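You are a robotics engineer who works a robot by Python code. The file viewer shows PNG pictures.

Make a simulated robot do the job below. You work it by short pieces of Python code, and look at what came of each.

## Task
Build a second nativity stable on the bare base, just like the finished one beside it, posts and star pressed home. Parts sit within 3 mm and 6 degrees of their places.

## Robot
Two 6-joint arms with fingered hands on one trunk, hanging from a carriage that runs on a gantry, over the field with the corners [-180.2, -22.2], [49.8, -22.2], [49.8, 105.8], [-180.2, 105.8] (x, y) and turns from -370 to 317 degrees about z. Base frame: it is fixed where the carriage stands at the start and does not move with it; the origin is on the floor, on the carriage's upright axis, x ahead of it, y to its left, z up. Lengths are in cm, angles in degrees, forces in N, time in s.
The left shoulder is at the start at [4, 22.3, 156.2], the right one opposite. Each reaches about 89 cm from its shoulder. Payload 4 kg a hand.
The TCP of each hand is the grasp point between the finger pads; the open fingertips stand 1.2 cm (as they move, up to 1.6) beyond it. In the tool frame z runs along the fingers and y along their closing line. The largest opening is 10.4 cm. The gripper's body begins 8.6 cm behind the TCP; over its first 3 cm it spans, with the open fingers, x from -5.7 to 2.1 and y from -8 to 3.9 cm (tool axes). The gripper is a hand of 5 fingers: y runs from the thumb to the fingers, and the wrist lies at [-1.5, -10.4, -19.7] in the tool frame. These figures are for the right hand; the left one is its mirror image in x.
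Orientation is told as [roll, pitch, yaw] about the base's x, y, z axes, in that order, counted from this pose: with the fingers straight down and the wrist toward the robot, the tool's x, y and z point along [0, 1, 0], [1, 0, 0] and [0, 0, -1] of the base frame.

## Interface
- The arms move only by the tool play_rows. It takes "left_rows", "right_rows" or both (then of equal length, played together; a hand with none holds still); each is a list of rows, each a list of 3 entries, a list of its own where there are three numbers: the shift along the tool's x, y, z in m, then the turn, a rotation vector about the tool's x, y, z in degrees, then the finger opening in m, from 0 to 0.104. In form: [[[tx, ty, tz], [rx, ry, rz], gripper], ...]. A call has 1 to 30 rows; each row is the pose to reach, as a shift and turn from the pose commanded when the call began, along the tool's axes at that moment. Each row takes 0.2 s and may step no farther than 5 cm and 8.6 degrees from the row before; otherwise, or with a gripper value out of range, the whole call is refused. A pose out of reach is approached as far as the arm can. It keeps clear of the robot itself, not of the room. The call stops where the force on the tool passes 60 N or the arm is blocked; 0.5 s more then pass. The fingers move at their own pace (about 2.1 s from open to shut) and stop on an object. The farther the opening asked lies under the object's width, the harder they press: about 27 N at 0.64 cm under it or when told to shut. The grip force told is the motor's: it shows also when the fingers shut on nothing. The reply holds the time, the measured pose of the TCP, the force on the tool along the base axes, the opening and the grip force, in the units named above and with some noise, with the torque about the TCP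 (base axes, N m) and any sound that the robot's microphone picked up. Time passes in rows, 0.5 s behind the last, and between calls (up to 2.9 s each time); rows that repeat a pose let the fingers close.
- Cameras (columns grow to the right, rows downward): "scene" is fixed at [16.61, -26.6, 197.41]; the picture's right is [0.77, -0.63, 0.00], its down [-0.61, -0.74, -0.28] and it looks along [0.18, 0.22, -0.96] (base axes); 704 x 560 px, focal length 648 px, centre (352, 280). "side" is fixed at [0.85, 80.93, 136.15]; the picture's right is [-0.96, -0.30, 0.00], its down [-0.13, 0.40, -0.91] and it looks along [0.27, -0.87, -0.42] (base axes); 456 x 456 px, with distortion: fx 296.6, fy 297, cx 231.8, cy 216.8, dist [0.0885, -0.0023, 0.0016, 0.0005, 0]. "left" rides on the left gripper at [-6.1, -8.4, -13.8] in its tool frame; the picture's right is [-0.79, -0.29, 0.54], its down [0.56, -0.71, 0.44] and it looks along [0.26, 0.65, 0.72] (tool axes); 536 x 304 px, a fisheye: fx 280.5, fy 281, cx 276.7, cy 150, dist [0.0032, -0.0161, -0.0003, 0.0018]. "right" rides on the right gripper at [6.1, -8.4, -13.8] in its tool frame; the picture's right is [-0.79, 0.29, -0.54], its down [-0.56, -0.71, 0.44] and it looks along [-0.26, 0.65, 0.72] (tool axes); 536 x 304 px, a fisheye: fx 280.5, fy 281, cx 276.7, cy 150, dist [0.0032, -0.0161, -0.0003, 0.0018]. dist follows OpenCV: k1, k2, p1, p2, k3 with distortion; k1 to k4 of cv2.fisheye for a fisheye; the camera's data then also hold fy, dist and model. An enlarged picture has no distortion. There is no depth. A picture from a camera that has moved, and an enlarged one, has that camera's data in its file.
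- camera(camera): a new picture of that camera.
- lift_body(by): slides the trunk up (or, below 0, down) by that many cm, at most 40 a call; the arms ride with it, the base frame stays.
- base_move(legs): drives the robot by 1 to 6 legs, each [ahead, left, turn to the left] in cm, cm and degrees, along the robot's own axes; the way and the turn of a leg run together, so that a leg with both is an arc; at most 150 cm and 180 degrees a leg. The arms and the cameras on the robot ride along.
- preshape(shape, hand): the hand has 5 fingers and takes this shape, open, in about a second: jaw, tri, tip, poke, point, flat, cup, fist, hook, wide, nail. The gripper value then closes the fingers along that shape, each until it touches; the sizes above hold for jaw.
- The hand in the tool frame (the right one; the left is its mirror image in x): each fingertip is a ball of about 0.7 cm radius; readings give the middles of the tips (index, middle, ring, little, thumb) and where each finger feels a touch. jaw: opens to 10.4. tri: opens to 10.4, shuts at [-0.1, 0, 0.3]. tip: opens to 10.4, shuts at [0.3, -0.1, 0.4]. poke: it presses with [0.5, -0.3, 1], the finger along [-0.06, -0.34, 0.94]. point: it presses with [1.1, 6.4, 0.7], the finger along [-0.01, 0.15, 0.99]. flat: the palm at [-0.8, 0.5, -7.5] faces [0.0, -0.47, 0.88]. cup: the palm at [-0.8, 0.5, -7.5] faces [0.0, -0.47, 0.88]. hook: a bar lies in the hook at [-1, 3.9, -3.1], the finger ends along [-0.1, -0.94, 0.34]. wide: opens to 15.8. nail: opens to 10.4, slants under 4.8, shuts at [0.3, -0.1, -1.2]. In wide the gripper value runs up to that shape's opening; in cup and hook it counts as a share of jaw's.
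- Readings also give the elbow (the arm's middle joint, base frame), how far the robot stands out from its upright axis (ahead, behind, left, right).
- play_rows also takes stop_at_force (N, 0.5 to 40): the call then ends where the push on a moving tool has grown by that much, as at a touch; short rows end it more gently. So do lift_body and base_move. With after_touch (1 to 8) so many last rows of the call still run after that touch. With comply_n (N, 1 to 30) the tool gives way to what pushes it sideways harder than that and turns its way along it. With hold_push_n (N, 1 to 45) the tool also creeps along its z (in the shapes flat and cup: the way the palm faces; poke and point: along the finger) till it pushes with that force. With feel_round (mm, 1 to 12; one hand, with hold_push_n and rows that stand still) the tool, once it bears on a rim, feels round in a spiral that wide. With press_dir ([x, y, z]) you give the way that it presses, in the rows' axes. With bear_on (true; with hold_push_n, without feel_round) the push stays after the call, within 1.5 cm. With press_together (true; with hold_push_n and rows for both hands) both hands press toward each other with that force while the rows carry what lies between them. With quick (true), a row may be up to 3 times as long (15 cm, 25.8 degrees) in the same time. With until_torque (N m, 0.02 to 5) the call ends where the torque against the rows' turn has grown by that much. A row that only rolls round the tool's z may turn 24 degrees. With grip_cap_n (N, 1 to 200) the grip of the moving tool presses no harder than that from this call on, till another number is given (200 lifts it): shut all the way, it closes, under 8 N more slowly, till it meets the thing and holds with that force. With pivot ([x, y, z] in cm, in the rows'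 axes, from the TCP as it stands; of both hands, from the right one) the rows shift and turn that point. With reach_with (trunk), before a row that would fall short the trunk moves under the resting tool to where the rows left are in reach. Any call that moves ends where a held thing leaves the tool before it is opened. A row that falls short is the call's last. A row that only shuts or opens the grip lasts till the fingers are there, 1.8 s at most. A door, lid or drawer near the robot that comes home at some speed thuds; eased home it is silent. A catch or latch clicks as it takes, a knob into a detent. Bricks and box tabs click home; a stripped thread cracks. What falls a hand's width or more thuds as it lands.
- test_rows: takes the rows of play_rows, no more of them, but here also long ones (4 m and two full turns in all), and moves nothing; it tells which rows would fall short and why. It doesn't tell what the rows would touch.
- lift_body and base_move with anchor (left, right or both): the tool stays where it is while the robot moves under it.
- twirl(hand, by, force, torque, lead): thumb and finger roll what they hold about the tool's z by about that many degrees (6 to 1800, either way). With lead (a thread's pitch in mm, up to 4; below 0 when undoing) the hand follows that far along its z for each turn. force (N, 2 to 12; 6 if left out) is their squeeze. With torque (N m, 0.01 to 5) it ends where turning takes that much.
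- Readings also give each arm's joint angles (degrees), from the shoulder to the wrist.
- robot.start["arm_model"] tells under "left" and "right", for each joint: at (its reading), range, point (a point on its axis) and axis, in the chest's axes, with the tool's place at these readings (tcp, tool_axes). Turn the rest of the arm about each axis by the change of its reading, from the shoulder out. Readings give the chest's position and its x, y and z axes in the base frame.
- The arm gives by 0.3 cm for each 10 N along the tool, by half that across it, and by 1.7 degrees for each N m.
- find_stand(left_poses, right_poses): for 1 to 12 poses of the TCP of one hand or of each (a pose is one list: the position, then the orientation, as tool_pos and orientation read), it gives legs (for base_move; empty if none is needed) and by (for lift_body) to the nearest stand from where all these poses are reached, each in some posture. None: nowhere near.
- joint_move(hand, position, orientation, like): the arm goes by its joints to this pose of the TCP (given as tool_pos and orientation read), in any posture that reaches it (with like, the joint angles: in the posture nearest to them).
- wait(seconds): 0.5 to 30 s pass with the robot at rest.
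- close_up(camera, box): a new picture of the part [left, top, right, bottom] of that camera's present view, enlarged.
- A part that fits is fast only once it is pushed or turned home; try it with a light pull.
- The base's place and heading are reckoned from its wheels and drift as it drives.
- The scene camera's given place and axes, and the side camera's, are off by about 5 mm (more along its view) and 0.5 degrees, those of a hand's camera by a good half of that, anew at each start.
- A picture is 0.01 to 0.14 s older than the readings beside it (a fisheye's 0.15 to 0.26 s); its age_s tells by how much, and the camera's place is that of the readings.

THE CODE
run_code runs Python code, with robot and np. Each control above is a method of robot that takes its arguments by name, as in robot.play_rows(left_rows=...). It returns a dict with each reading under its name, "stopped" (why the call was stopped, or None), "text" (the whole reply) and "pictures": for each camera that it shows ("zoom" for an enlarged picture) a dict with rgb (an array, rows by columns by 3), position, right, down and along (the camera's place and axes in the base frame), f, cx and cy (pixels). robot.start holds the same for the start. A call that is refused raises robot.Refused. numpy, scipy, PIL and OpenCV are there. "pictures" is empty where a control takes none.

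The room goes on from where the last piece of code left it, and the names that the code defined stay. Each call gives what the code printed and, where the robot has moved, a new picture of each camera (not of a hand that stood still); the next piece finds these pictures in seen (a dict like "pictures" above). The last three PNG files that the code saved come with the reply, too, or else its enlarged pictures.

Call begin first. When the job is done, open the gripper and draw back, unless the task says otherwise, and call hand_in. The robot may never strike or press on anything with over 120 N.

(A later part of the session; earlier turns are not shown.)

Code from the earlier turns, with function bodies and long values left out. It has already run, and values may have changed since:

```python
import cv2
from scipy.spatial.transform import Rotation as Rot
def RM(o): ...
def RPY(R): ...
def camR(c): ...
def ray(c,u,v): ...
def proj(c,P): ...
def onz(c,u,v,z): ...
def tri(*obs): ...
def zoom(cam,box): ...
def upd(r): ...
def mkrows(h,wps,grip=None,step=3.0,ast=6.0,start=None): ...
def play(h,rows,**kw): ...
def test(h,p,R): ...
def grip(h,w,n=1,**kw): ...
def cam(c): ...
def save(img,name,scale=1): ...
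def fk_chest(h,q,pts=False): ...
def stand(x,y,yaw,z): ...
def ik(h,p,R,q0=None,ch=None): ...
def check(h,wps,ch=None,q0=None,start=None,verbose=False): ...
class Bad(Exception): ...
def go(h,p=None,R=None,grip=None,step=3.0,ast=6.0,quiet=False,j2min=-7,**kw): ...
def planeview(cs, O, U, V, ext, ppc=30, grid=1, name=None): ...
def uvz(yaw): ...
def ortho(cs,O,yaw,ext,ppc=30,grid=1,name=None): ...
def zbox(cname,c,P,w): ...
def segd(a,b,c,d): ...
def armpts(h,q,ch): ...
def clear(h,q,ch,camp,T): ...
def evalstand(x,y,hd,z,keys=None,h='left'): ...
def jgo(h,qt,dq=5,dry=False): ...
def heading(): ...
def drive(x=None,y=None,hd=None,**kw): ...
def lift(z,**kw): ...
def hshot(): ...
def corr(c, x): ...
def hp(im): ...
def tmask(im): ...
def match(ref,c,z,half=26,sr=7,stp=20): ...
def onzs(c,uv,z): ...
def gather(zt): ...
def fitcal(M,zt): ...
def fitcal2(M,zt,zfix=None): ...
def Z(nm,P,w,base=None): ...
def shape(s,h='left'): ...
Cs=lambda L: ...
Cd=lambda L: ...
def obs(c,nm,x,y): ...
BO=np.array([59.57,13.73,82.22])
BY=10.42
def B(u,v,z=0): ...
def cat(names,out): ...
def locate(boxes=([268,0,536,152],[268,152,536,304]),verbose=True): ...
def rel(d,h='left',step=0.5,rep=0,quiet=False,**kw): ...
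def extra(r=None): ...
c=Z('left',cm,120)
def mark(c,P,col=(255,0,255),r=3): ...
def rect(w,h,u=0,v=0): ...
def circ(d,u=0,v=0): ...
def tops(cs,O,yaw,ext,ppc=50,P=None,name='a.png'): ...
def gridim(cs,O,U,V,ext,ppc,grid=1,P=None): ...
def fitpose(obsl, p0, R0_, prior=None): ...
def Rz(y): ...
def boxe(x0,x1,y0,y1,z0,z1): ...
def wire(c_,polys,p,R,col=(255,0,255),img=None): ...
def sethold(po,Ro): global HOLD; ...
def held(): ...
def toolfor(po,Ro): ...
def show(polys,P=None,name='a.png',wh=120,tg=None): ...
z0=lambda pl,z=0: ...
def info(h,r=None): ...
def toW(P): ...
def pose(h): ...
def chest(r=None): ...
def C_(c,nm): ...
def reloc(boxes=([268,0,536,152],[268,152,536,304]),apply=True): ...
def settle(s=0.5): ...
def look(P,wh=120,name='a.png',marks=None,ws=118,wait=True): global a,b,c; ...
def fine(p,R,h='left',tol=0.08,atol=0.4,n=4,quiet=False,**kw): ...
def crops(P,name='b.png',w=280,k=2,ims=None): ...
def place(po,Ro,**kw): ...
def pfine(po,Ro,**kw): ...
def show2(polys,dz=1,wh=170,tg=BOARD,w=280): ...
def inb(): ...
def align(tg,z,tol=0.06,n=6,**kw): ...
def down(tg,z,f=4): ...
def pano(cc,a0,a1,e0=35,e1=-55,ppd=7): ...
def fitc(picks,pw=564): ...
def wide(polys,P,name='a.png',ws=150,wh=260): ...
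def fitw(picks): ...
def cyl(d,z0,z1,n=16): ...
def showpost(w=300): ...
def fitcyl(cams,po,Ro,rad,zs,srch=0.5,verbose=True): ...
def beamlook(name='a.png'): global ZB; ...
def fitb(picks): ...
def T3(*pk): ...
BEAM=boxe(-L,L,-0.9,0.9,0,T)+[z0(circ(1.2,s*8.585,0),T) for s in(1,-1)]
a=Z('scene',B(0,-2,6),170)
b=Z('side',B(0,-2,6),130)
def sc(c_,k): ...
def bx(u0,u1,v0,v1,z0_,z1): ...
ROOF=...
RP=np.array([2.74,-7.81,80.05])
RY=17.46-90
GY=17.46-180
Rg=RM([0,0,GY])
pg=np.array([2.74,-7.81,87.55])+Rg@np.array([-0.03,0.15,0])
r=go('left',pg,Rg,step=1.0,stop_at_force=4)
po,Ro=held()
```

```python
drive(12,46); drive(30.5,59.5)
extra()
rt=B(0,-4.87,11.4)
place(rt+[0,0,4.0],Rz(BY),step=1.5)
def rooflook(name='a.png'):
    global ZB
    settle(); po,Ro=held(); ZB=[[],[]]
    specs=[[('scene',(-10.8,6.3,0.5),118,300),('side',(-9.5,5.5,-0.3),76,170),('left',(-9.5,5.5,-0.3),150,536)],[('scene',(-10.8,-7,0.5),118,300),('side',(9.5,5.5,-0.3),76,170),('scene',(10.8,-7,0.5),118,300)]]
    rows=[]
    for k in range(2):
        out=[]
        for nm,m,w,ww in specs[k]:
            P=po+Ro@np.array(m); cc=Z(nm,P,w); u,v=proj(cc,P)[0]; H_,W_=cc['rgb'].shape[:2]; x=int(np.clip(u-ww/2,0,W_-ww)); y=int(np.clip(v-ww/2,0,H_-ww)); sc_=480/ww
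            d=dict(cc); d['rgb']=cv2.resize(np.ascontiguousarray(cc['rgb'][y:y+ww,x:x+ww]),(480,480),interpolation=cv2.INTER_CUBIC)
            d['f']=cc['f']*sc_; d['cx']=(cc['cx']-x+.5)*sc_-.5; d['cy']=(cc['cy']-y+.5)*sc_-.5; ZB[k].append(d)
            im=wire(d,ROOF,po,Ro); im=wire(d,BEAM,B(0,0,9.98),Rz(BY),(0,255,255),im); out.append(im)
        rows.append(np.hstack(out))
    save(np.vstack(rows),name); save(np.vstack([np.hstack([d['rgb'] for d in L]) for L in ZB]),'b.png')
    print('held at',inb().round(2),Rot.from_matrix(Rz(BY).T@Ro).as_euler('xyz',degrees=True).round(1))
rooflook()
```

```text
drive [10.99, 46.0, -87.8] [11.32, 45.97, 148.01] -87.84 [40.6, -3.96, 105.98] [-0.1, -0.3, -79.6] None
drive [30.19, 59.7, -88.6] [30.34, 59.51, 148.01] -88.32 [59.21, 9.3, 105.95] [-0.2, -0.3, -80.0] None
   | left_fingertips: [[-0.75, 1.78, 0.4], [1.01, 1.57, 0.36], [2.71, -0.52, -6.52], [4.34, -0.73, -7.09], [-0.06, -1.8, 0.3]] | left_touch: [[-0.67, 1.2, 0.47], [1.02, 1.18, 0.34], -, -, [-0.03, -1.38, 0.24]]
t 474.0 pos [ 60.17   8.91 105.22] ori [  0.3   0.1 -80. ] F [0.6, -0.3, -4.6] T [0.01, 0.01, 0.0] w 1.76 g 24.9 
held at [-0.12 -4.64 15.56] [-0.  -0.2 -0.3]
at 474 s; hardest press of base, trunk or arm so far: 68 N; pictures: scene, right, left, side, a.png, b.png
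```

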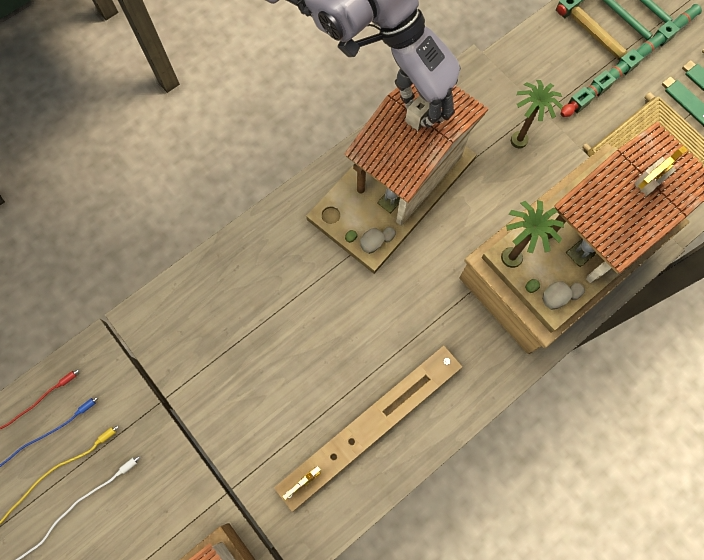

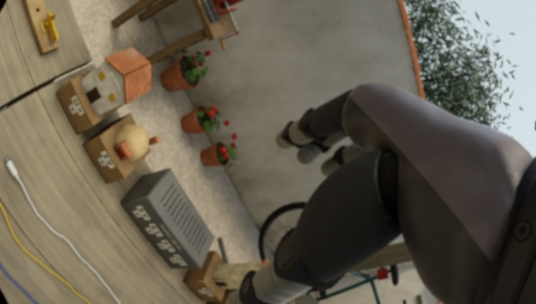

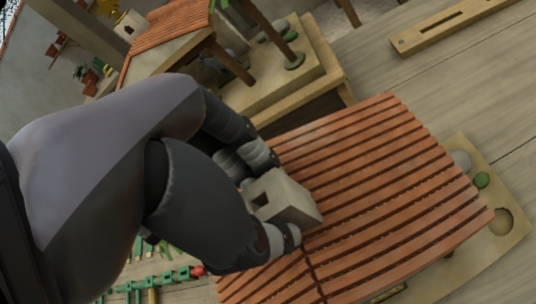

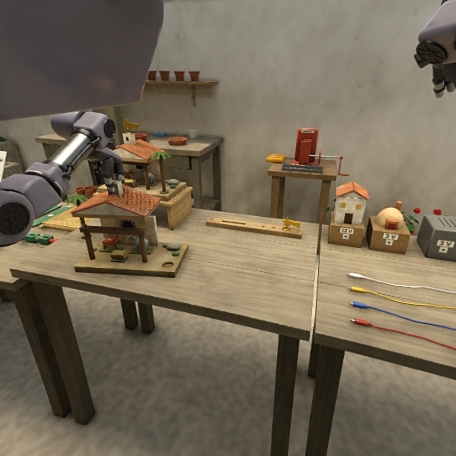

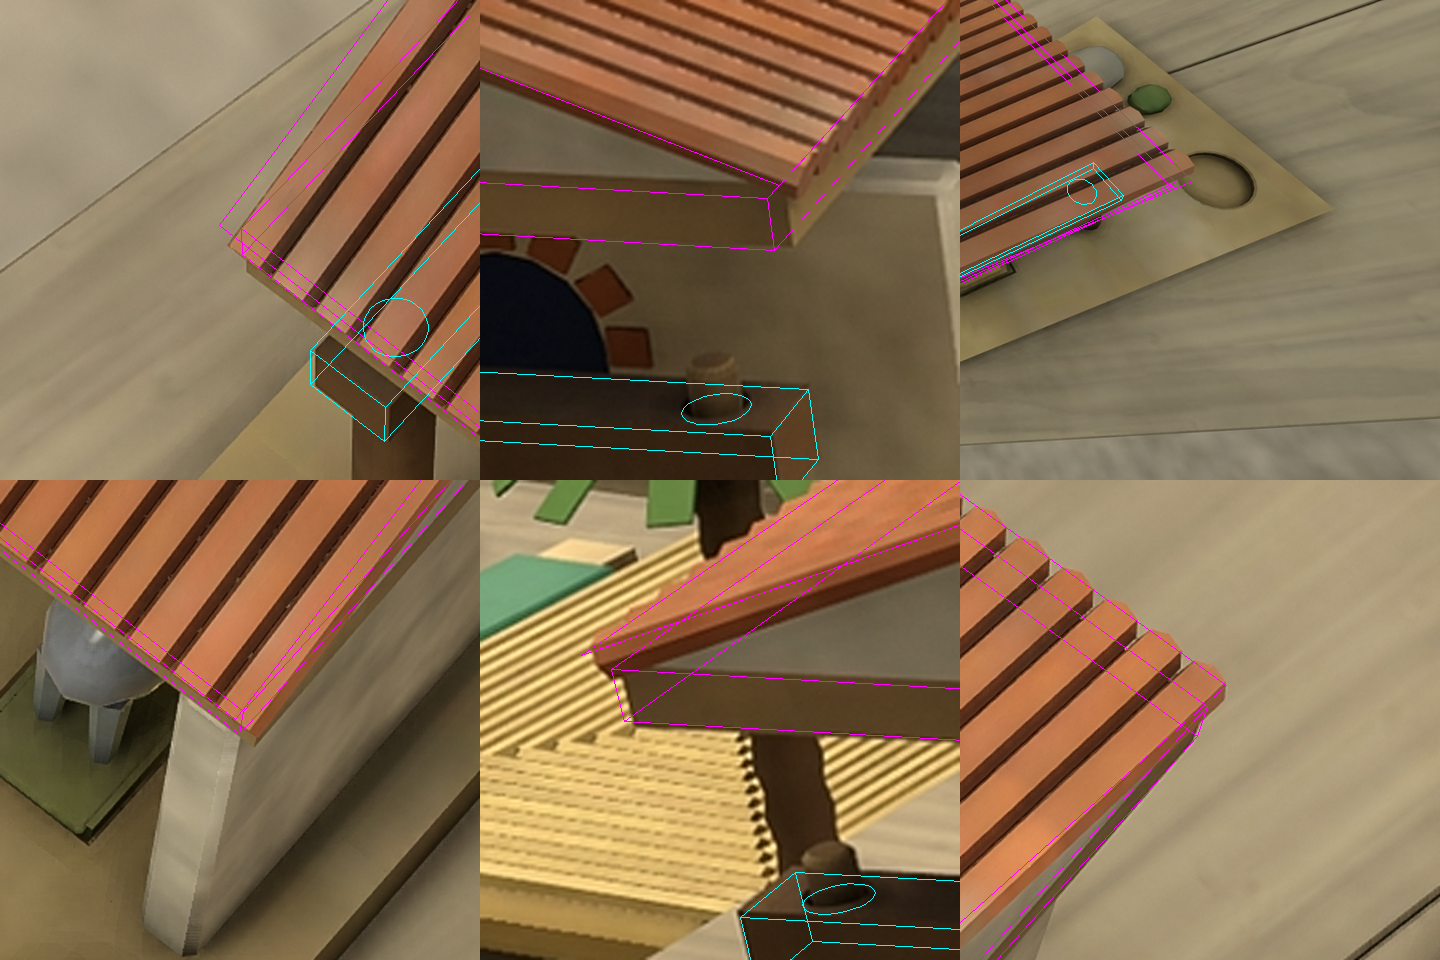

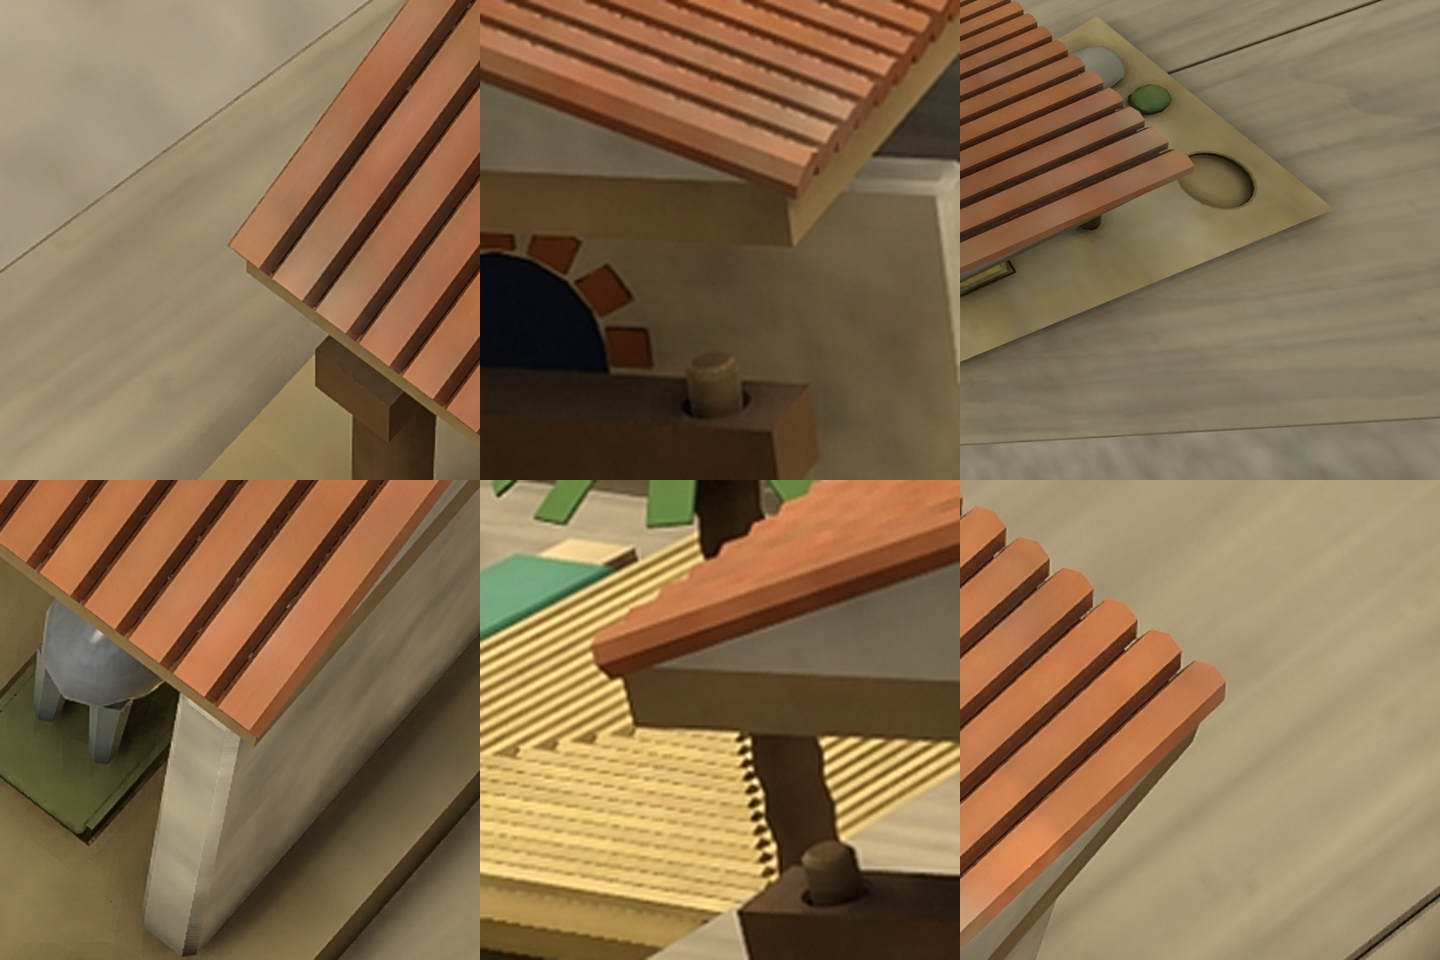

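```python
def tob(P): return (Rz(BY).T@(P-BO)).round(2)
P,e=tri((ZB[0][0],247,272),(ZB[0][1],794-480,246)); print(tob(P),e)
z=P[2]
print(tob(onz(ZB[1][0],255,746-480,z)),tob(onz(ZB[1][2],1194-960,740-480,z)))
fitb([((-10.8,6.3,0),247,272),((-10.8,-7.02,0),255,746),((10.8,-7.02,0),1194,740),((-10.8,6.3,0),794,246),((10.8,6.3,0),636,724)])
po,Ro=held()
a=Z('scene',po+[0,0,4],170); b=Z('side',po+[0,0,3],90)
cat([wire(sc(a,1.4),ROOF,po,Ro),wire(sc(b,1.7),ROOF,po,Ro)],'a.png')
cat([sc(a,1.4)['rgb'],sc(b,1.7)['rgb']],'b.png')
```

```text
[-11.1    1.42  15.49] [0.02 0.02]
[-10.93 -11.96  15.49] [ 10.62 -11.69  15.49]
fit res [0.03 0.05 0.02 0.03 0.02]
obj [60.22  8.98 97.71] [ 0.3 -0.2 11. ]
hold [ 0.01 -0.05  7.51]
in board [-0.22 -4.79 15.49] [ 0.3 -0.2  0.6]
at 474 s; hardest press of base, trunk or arm so far: 68 N; pictures: a.png, b.png
```

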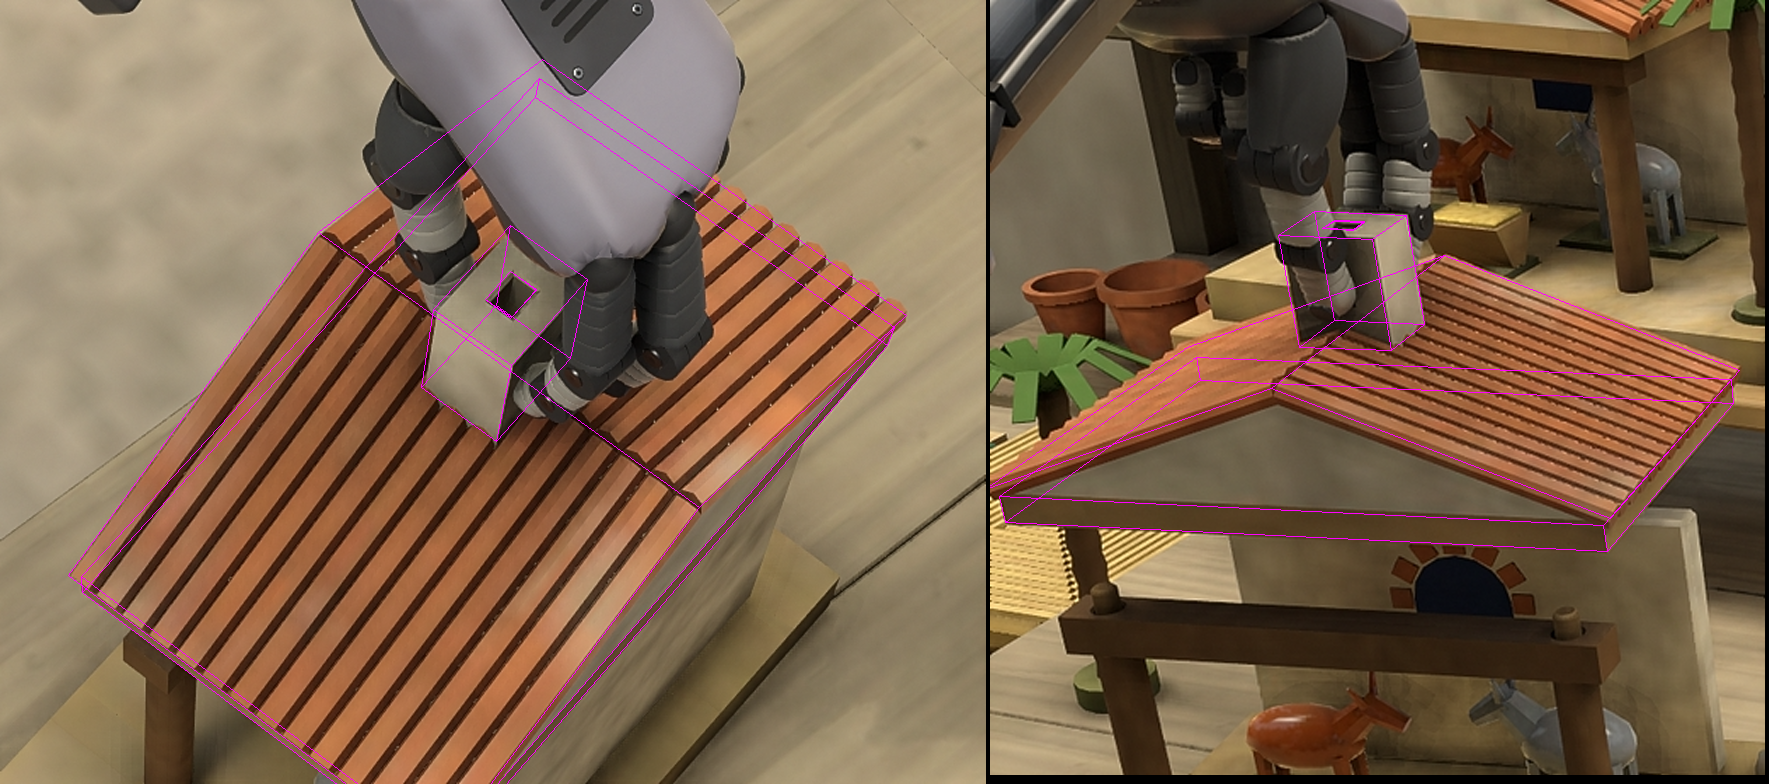

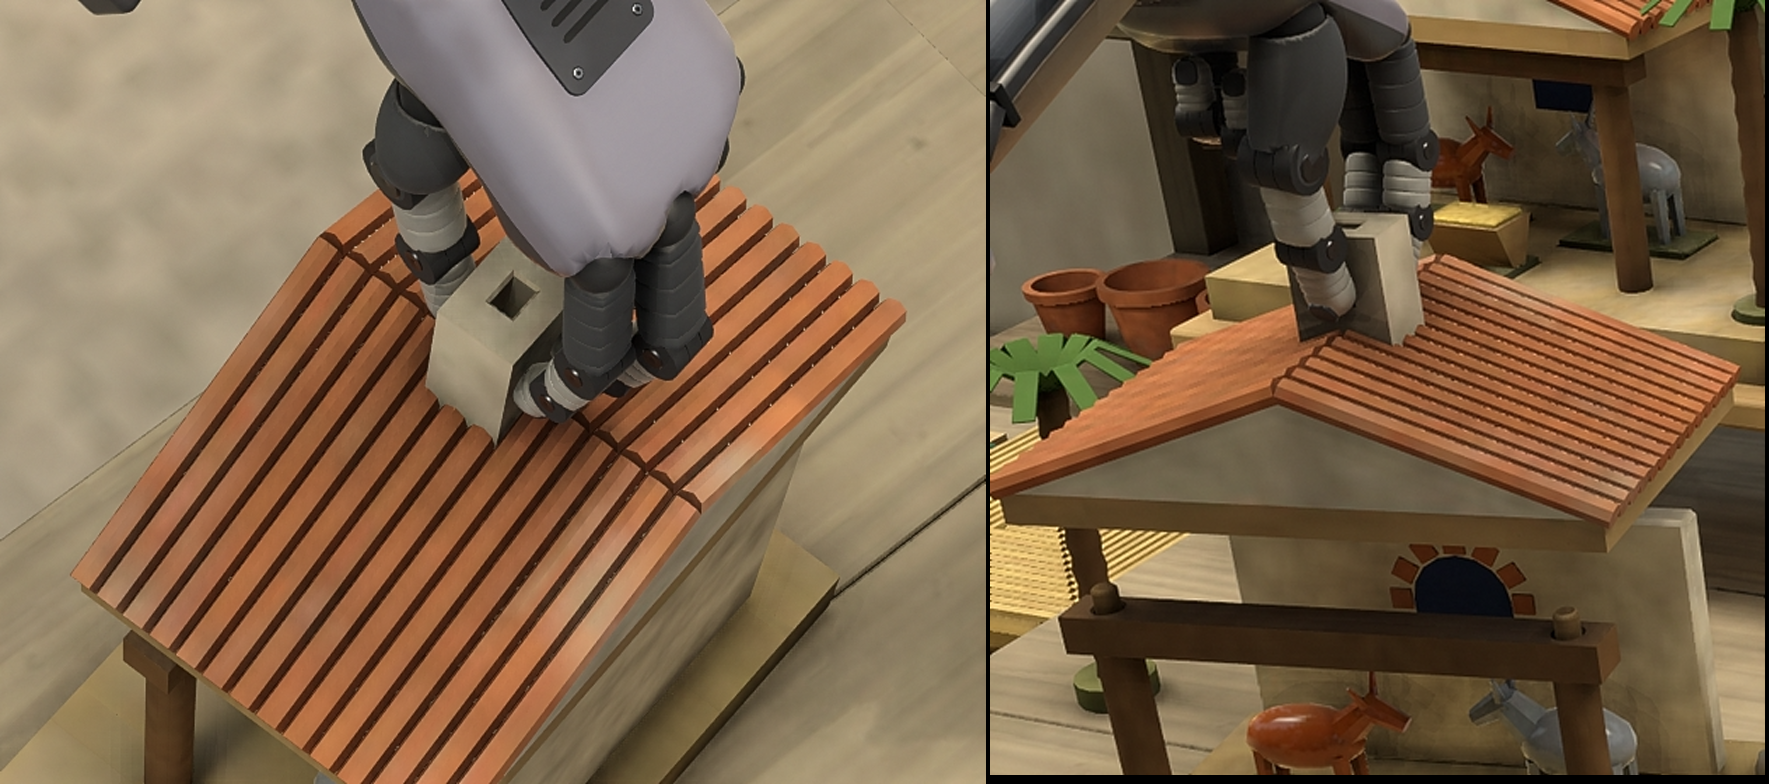

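```python
rt=B(0,-4.88,11.4)
place(rt+[0,0,1.7],Rz(BY),step=1.0)
pfine(rt+[0,0,1.5],Rz(BY),tol=0.15,atol=0.3)
align(rt,12.75,tol=0.06,n=6)
rooflook()
```

```text
t 475.5 pos [ 60.57   8.86 102.83] ori [ -0.1  -0.1 -80.6] F [-0.2, -0.1, -4.1] T [0.0, -0.03, -0.01] w 1.76 g 24.6 
t 476.0 pos [ 60.36   8.91 102.6 ] ori [ -0.1  -0.2 -80.6] F [-0.5, -0.3, -5.3] T [0.01, 0.0, -0.01] w 1.76 g 25.2 
aligned 1 [ 0.02 -4.89 12.7 ]
held at [-0.06 -4.89 12.7 ] [0.  0.2 0. ]
at 477 s; hardest press of base, trunk or arm so far: 68 N; pictures: scene, left, side, a.png, b.png
```

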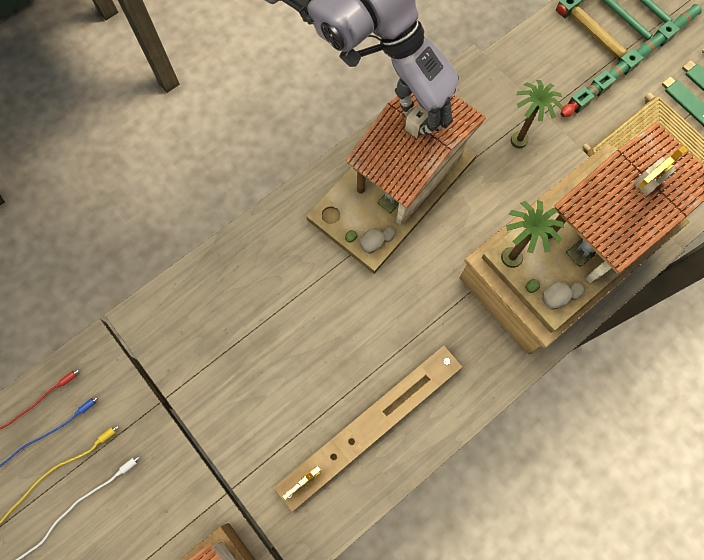

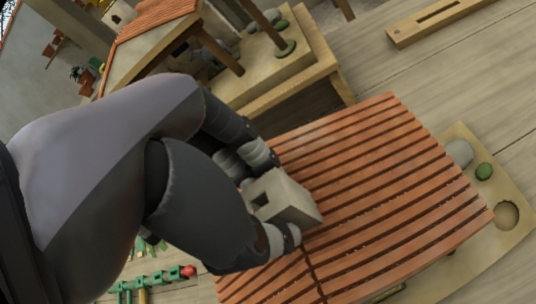

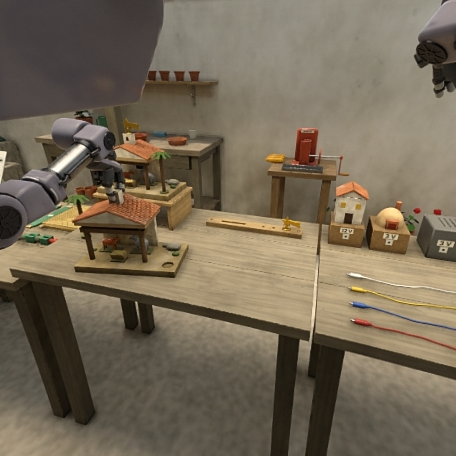

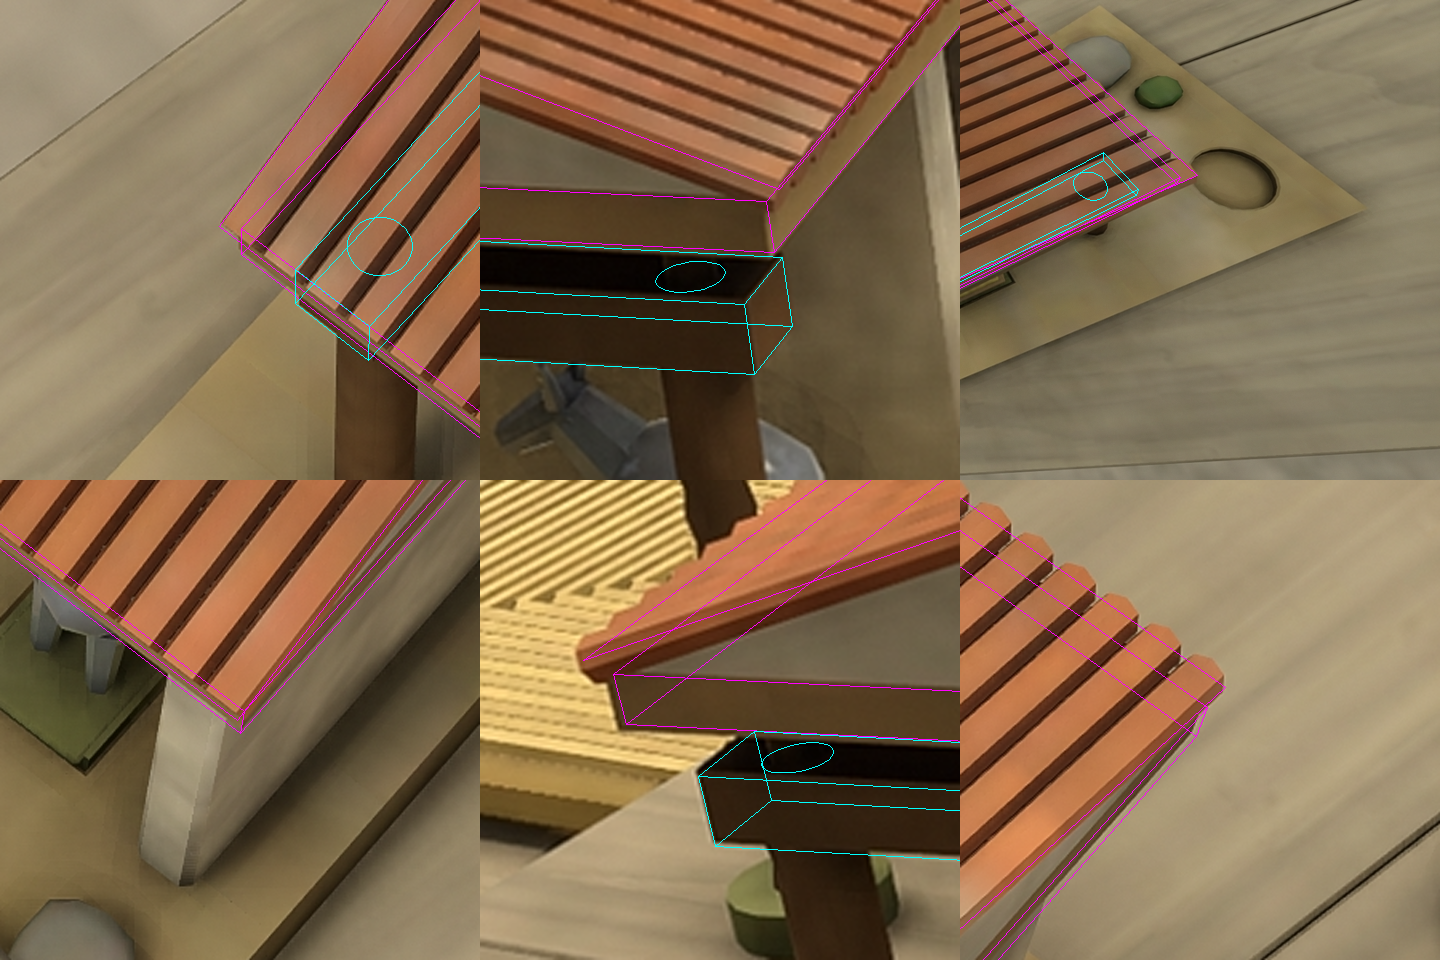

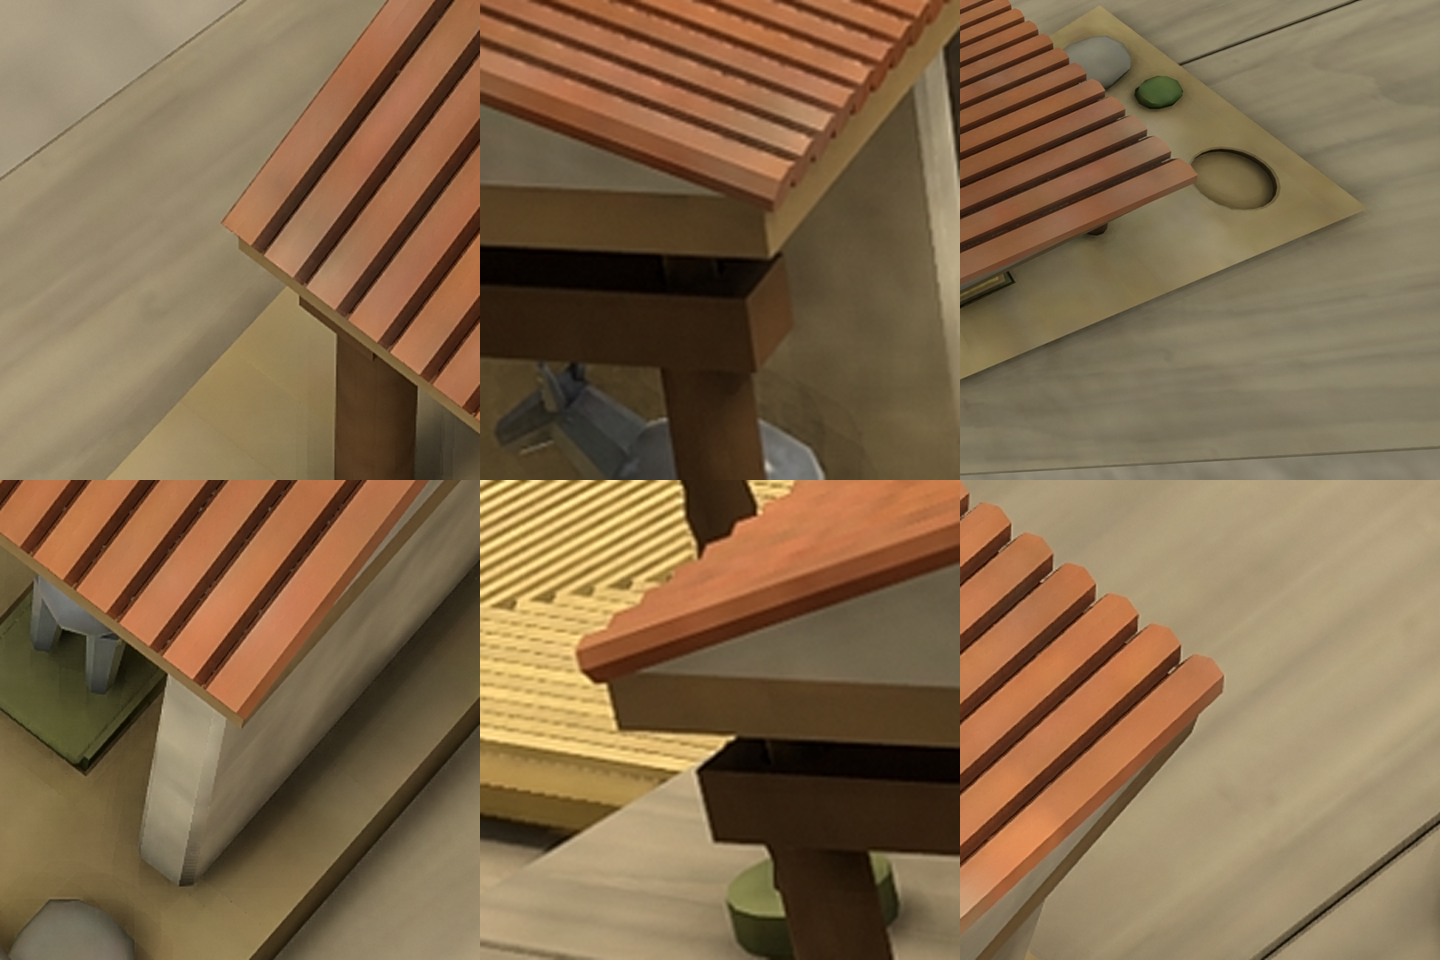

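```python
fitb([((-10.8,6.3,0),238,249),((-10.8,-7.02,0),244,728),((10.8,-7.02,0),1192,730),((-10.8,6.3,0),769,258),((10.8,6.3,0),619,728)])
align(rt,12.65,tol=0.06,n=6)
r=down(rt,12.0,2.5); print(r['stopped'])
r=robot.wait(seconds=0.5); upd(r); info('left'); extra()
rooflook()
```

```text
fit res [0.05 0.07 0.02 0.03 0.03]
obj [60.46  9.04 94.86] [ 0.3  0.1 10.7]
hold [ 0.1  -0.17  7.57]
in board [ 0.03 -4.78 12.64] [0.3 0.1 0.2]
aligned 1 [ 0.01 -4.82 12.63]
t 478.0 pos [ 60.46   8.72 101.8 ] ori [ -0.1  -0.1 -80.6] F [0.8, 0.4, -3.5] T [0.07, 0.01, 0.02] w 1.76 g 24.7 
  at [ 0.06 -4.93 12.01]
None
t 478.5 pos [ 60.45   8.72 101.81] ori [ -0.1  -0.1 -80.6] F [1.5, 0.1, -4.4] T [0.07, 0.04, 0.02] w 1.76 g 25.6 
   | left_mean force: [0.34, 0.96, -4.13] | left_fingertips: [[-0.75, 1.78, 0.4], [1.01, 1.57, 0.36], [2.71, -0.52, -6.52], [4.34, -0.73, -7.09], [-0.06, -1.8, 0.3]] | left_touch: [[-0.64, 1.24, 0.41], [0.96, 1.2, 0.25], -, -, [0.0, -1.39, 0.25]]
held at [ 0.05 -4.93 12.02] [0.4 0.1 0.2]
at 479 s; hardest press of base, trunk or arm so far: 68 N; pictures: scene, left, side, a.png, b.png
```

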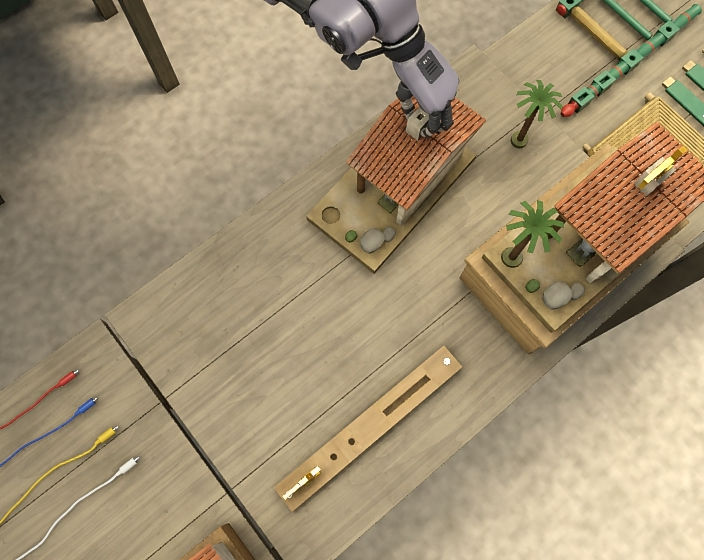

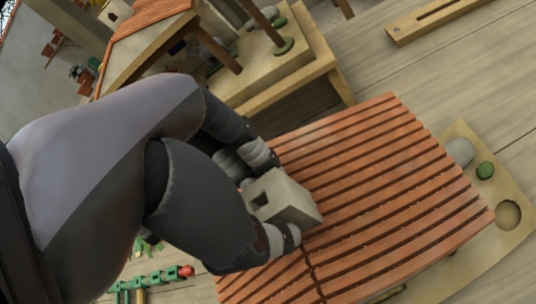

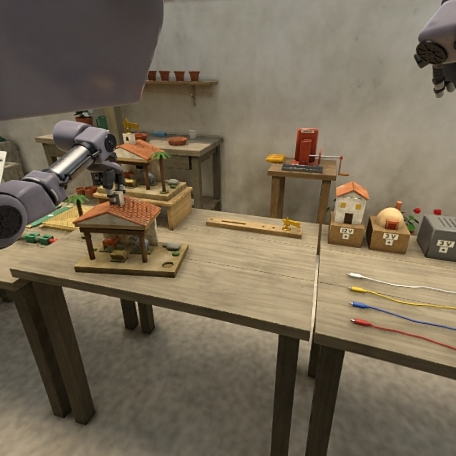

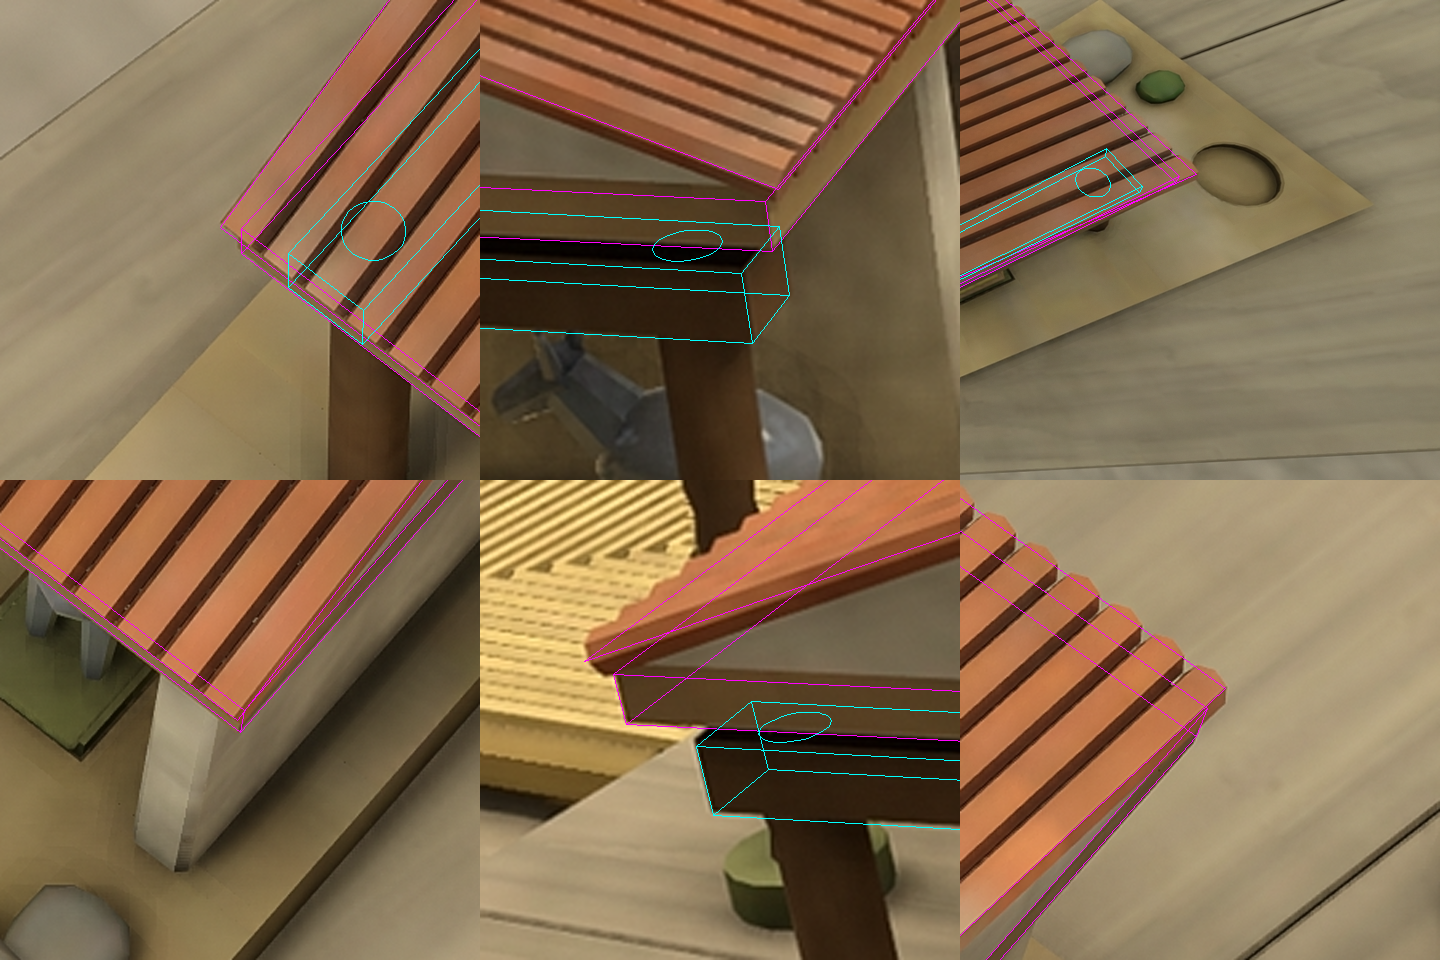

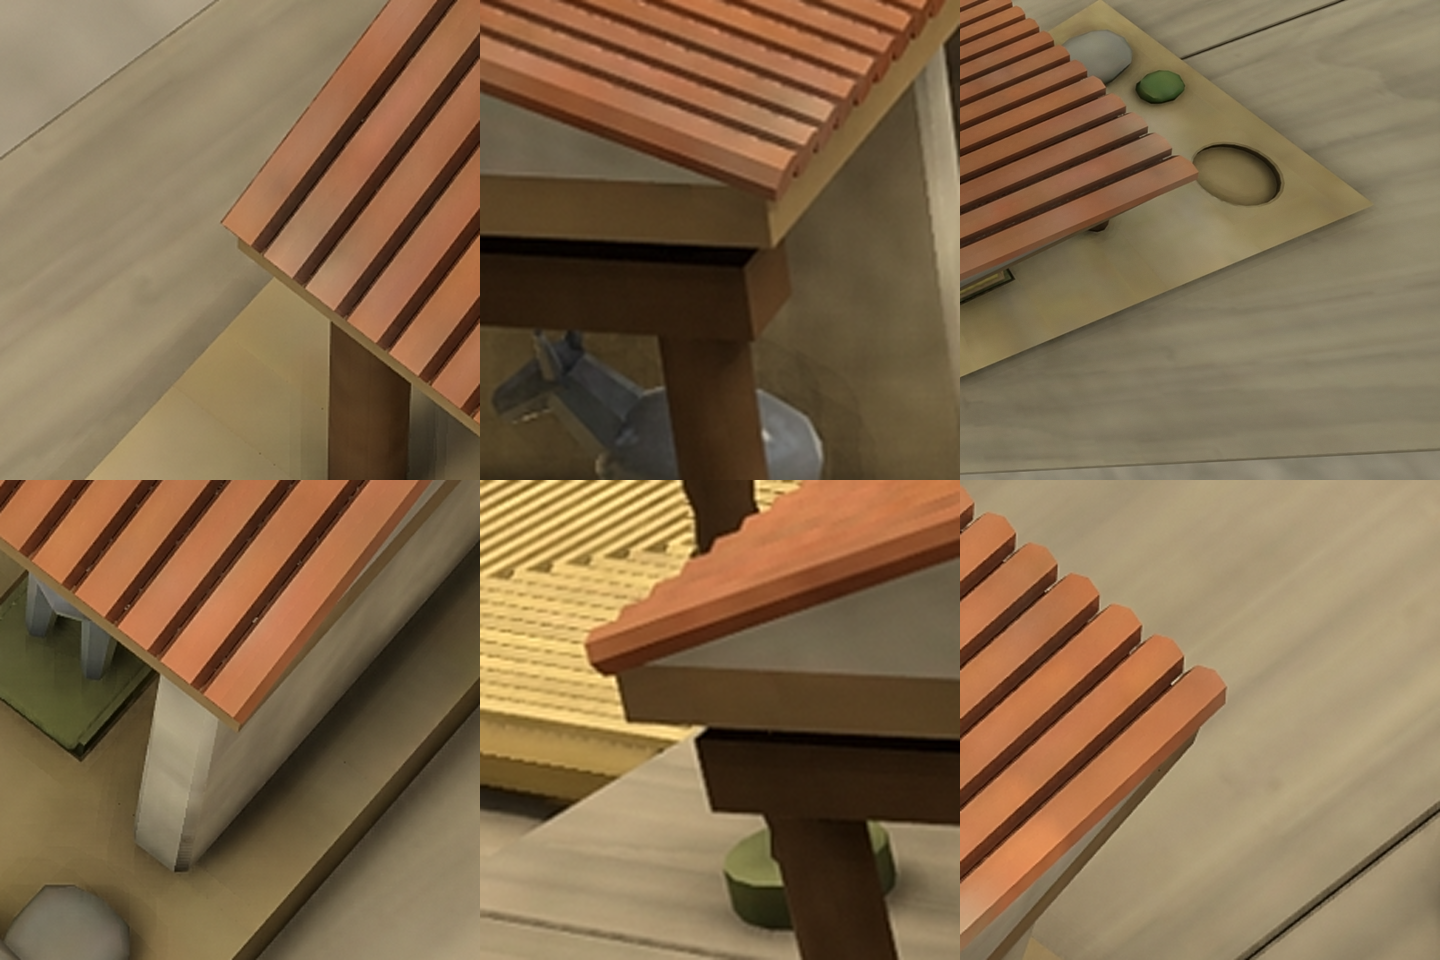

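```python
rt=B(0,-4.88,11.4)
r=down(rt,11.55,5); print(r['stopped'])
if not r['stopped']:
    r=down(rt,11.2,4); print(r['stopped'])
r=robot.wait(seconds=0.5); upd(r); info('left'); extra()
rooflook()
```

```text
t 480.3 pos [ 60.41   8.6  101.27] ori [ -0.1   0.  -80.6] F [0.4, 2.3, -2.7] T [0.1, 0.02, -0.01] w 1.73 g 24.4 
  at [-0.01 -5.03 11.48]
None
t 481.4 pos [ 60.35   8.61 101.25] ori [ -0.1  -0.1 -80.6] F [0.0, 1.9, -2.8] T [0.1, 0.01, 0.02] w 1.73 g 24.5 STOP: stopped in row 1 (left hand): the force on the tool changed by as much as was asked; the c
  at [-0.07 -5.02 11.46]
stopped in row 1 (left hand): the force on the tool changed by as much as was asked; the commanded pose now lies on the row's line, as far along as the tool got
t 481.9 pos [ 60.35   8.61 101.25] ori [ -0.1  -0.1 -80.6] F [0.5, 2.0, -2.4] T [0.07, 0.02, -0.02] w 1.73 g 25.0 
   | left_mean force: [0.35, 2.25, -2.48] | left_fingertips: [[-0.69, 1.63, 0.44], [1.01, 1.57, 0.36], [2.71, -0.52, -6.52], [4.34, -0.73, -7.09], [0.0, -1.93, 0.38]] | left_touch: [[-0.68, 1.19, 0.39], [0.98, 1.25, 0.27], -, -, [0.07, -1.39, 0.25]]
held at [-0.07 -5.02 11.46] [0.4 0.1 0.2]
at 482 s; hardest press of base, trunk or arm so far: 68 N; pictures: scene, left, side, a.png, b.png
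```

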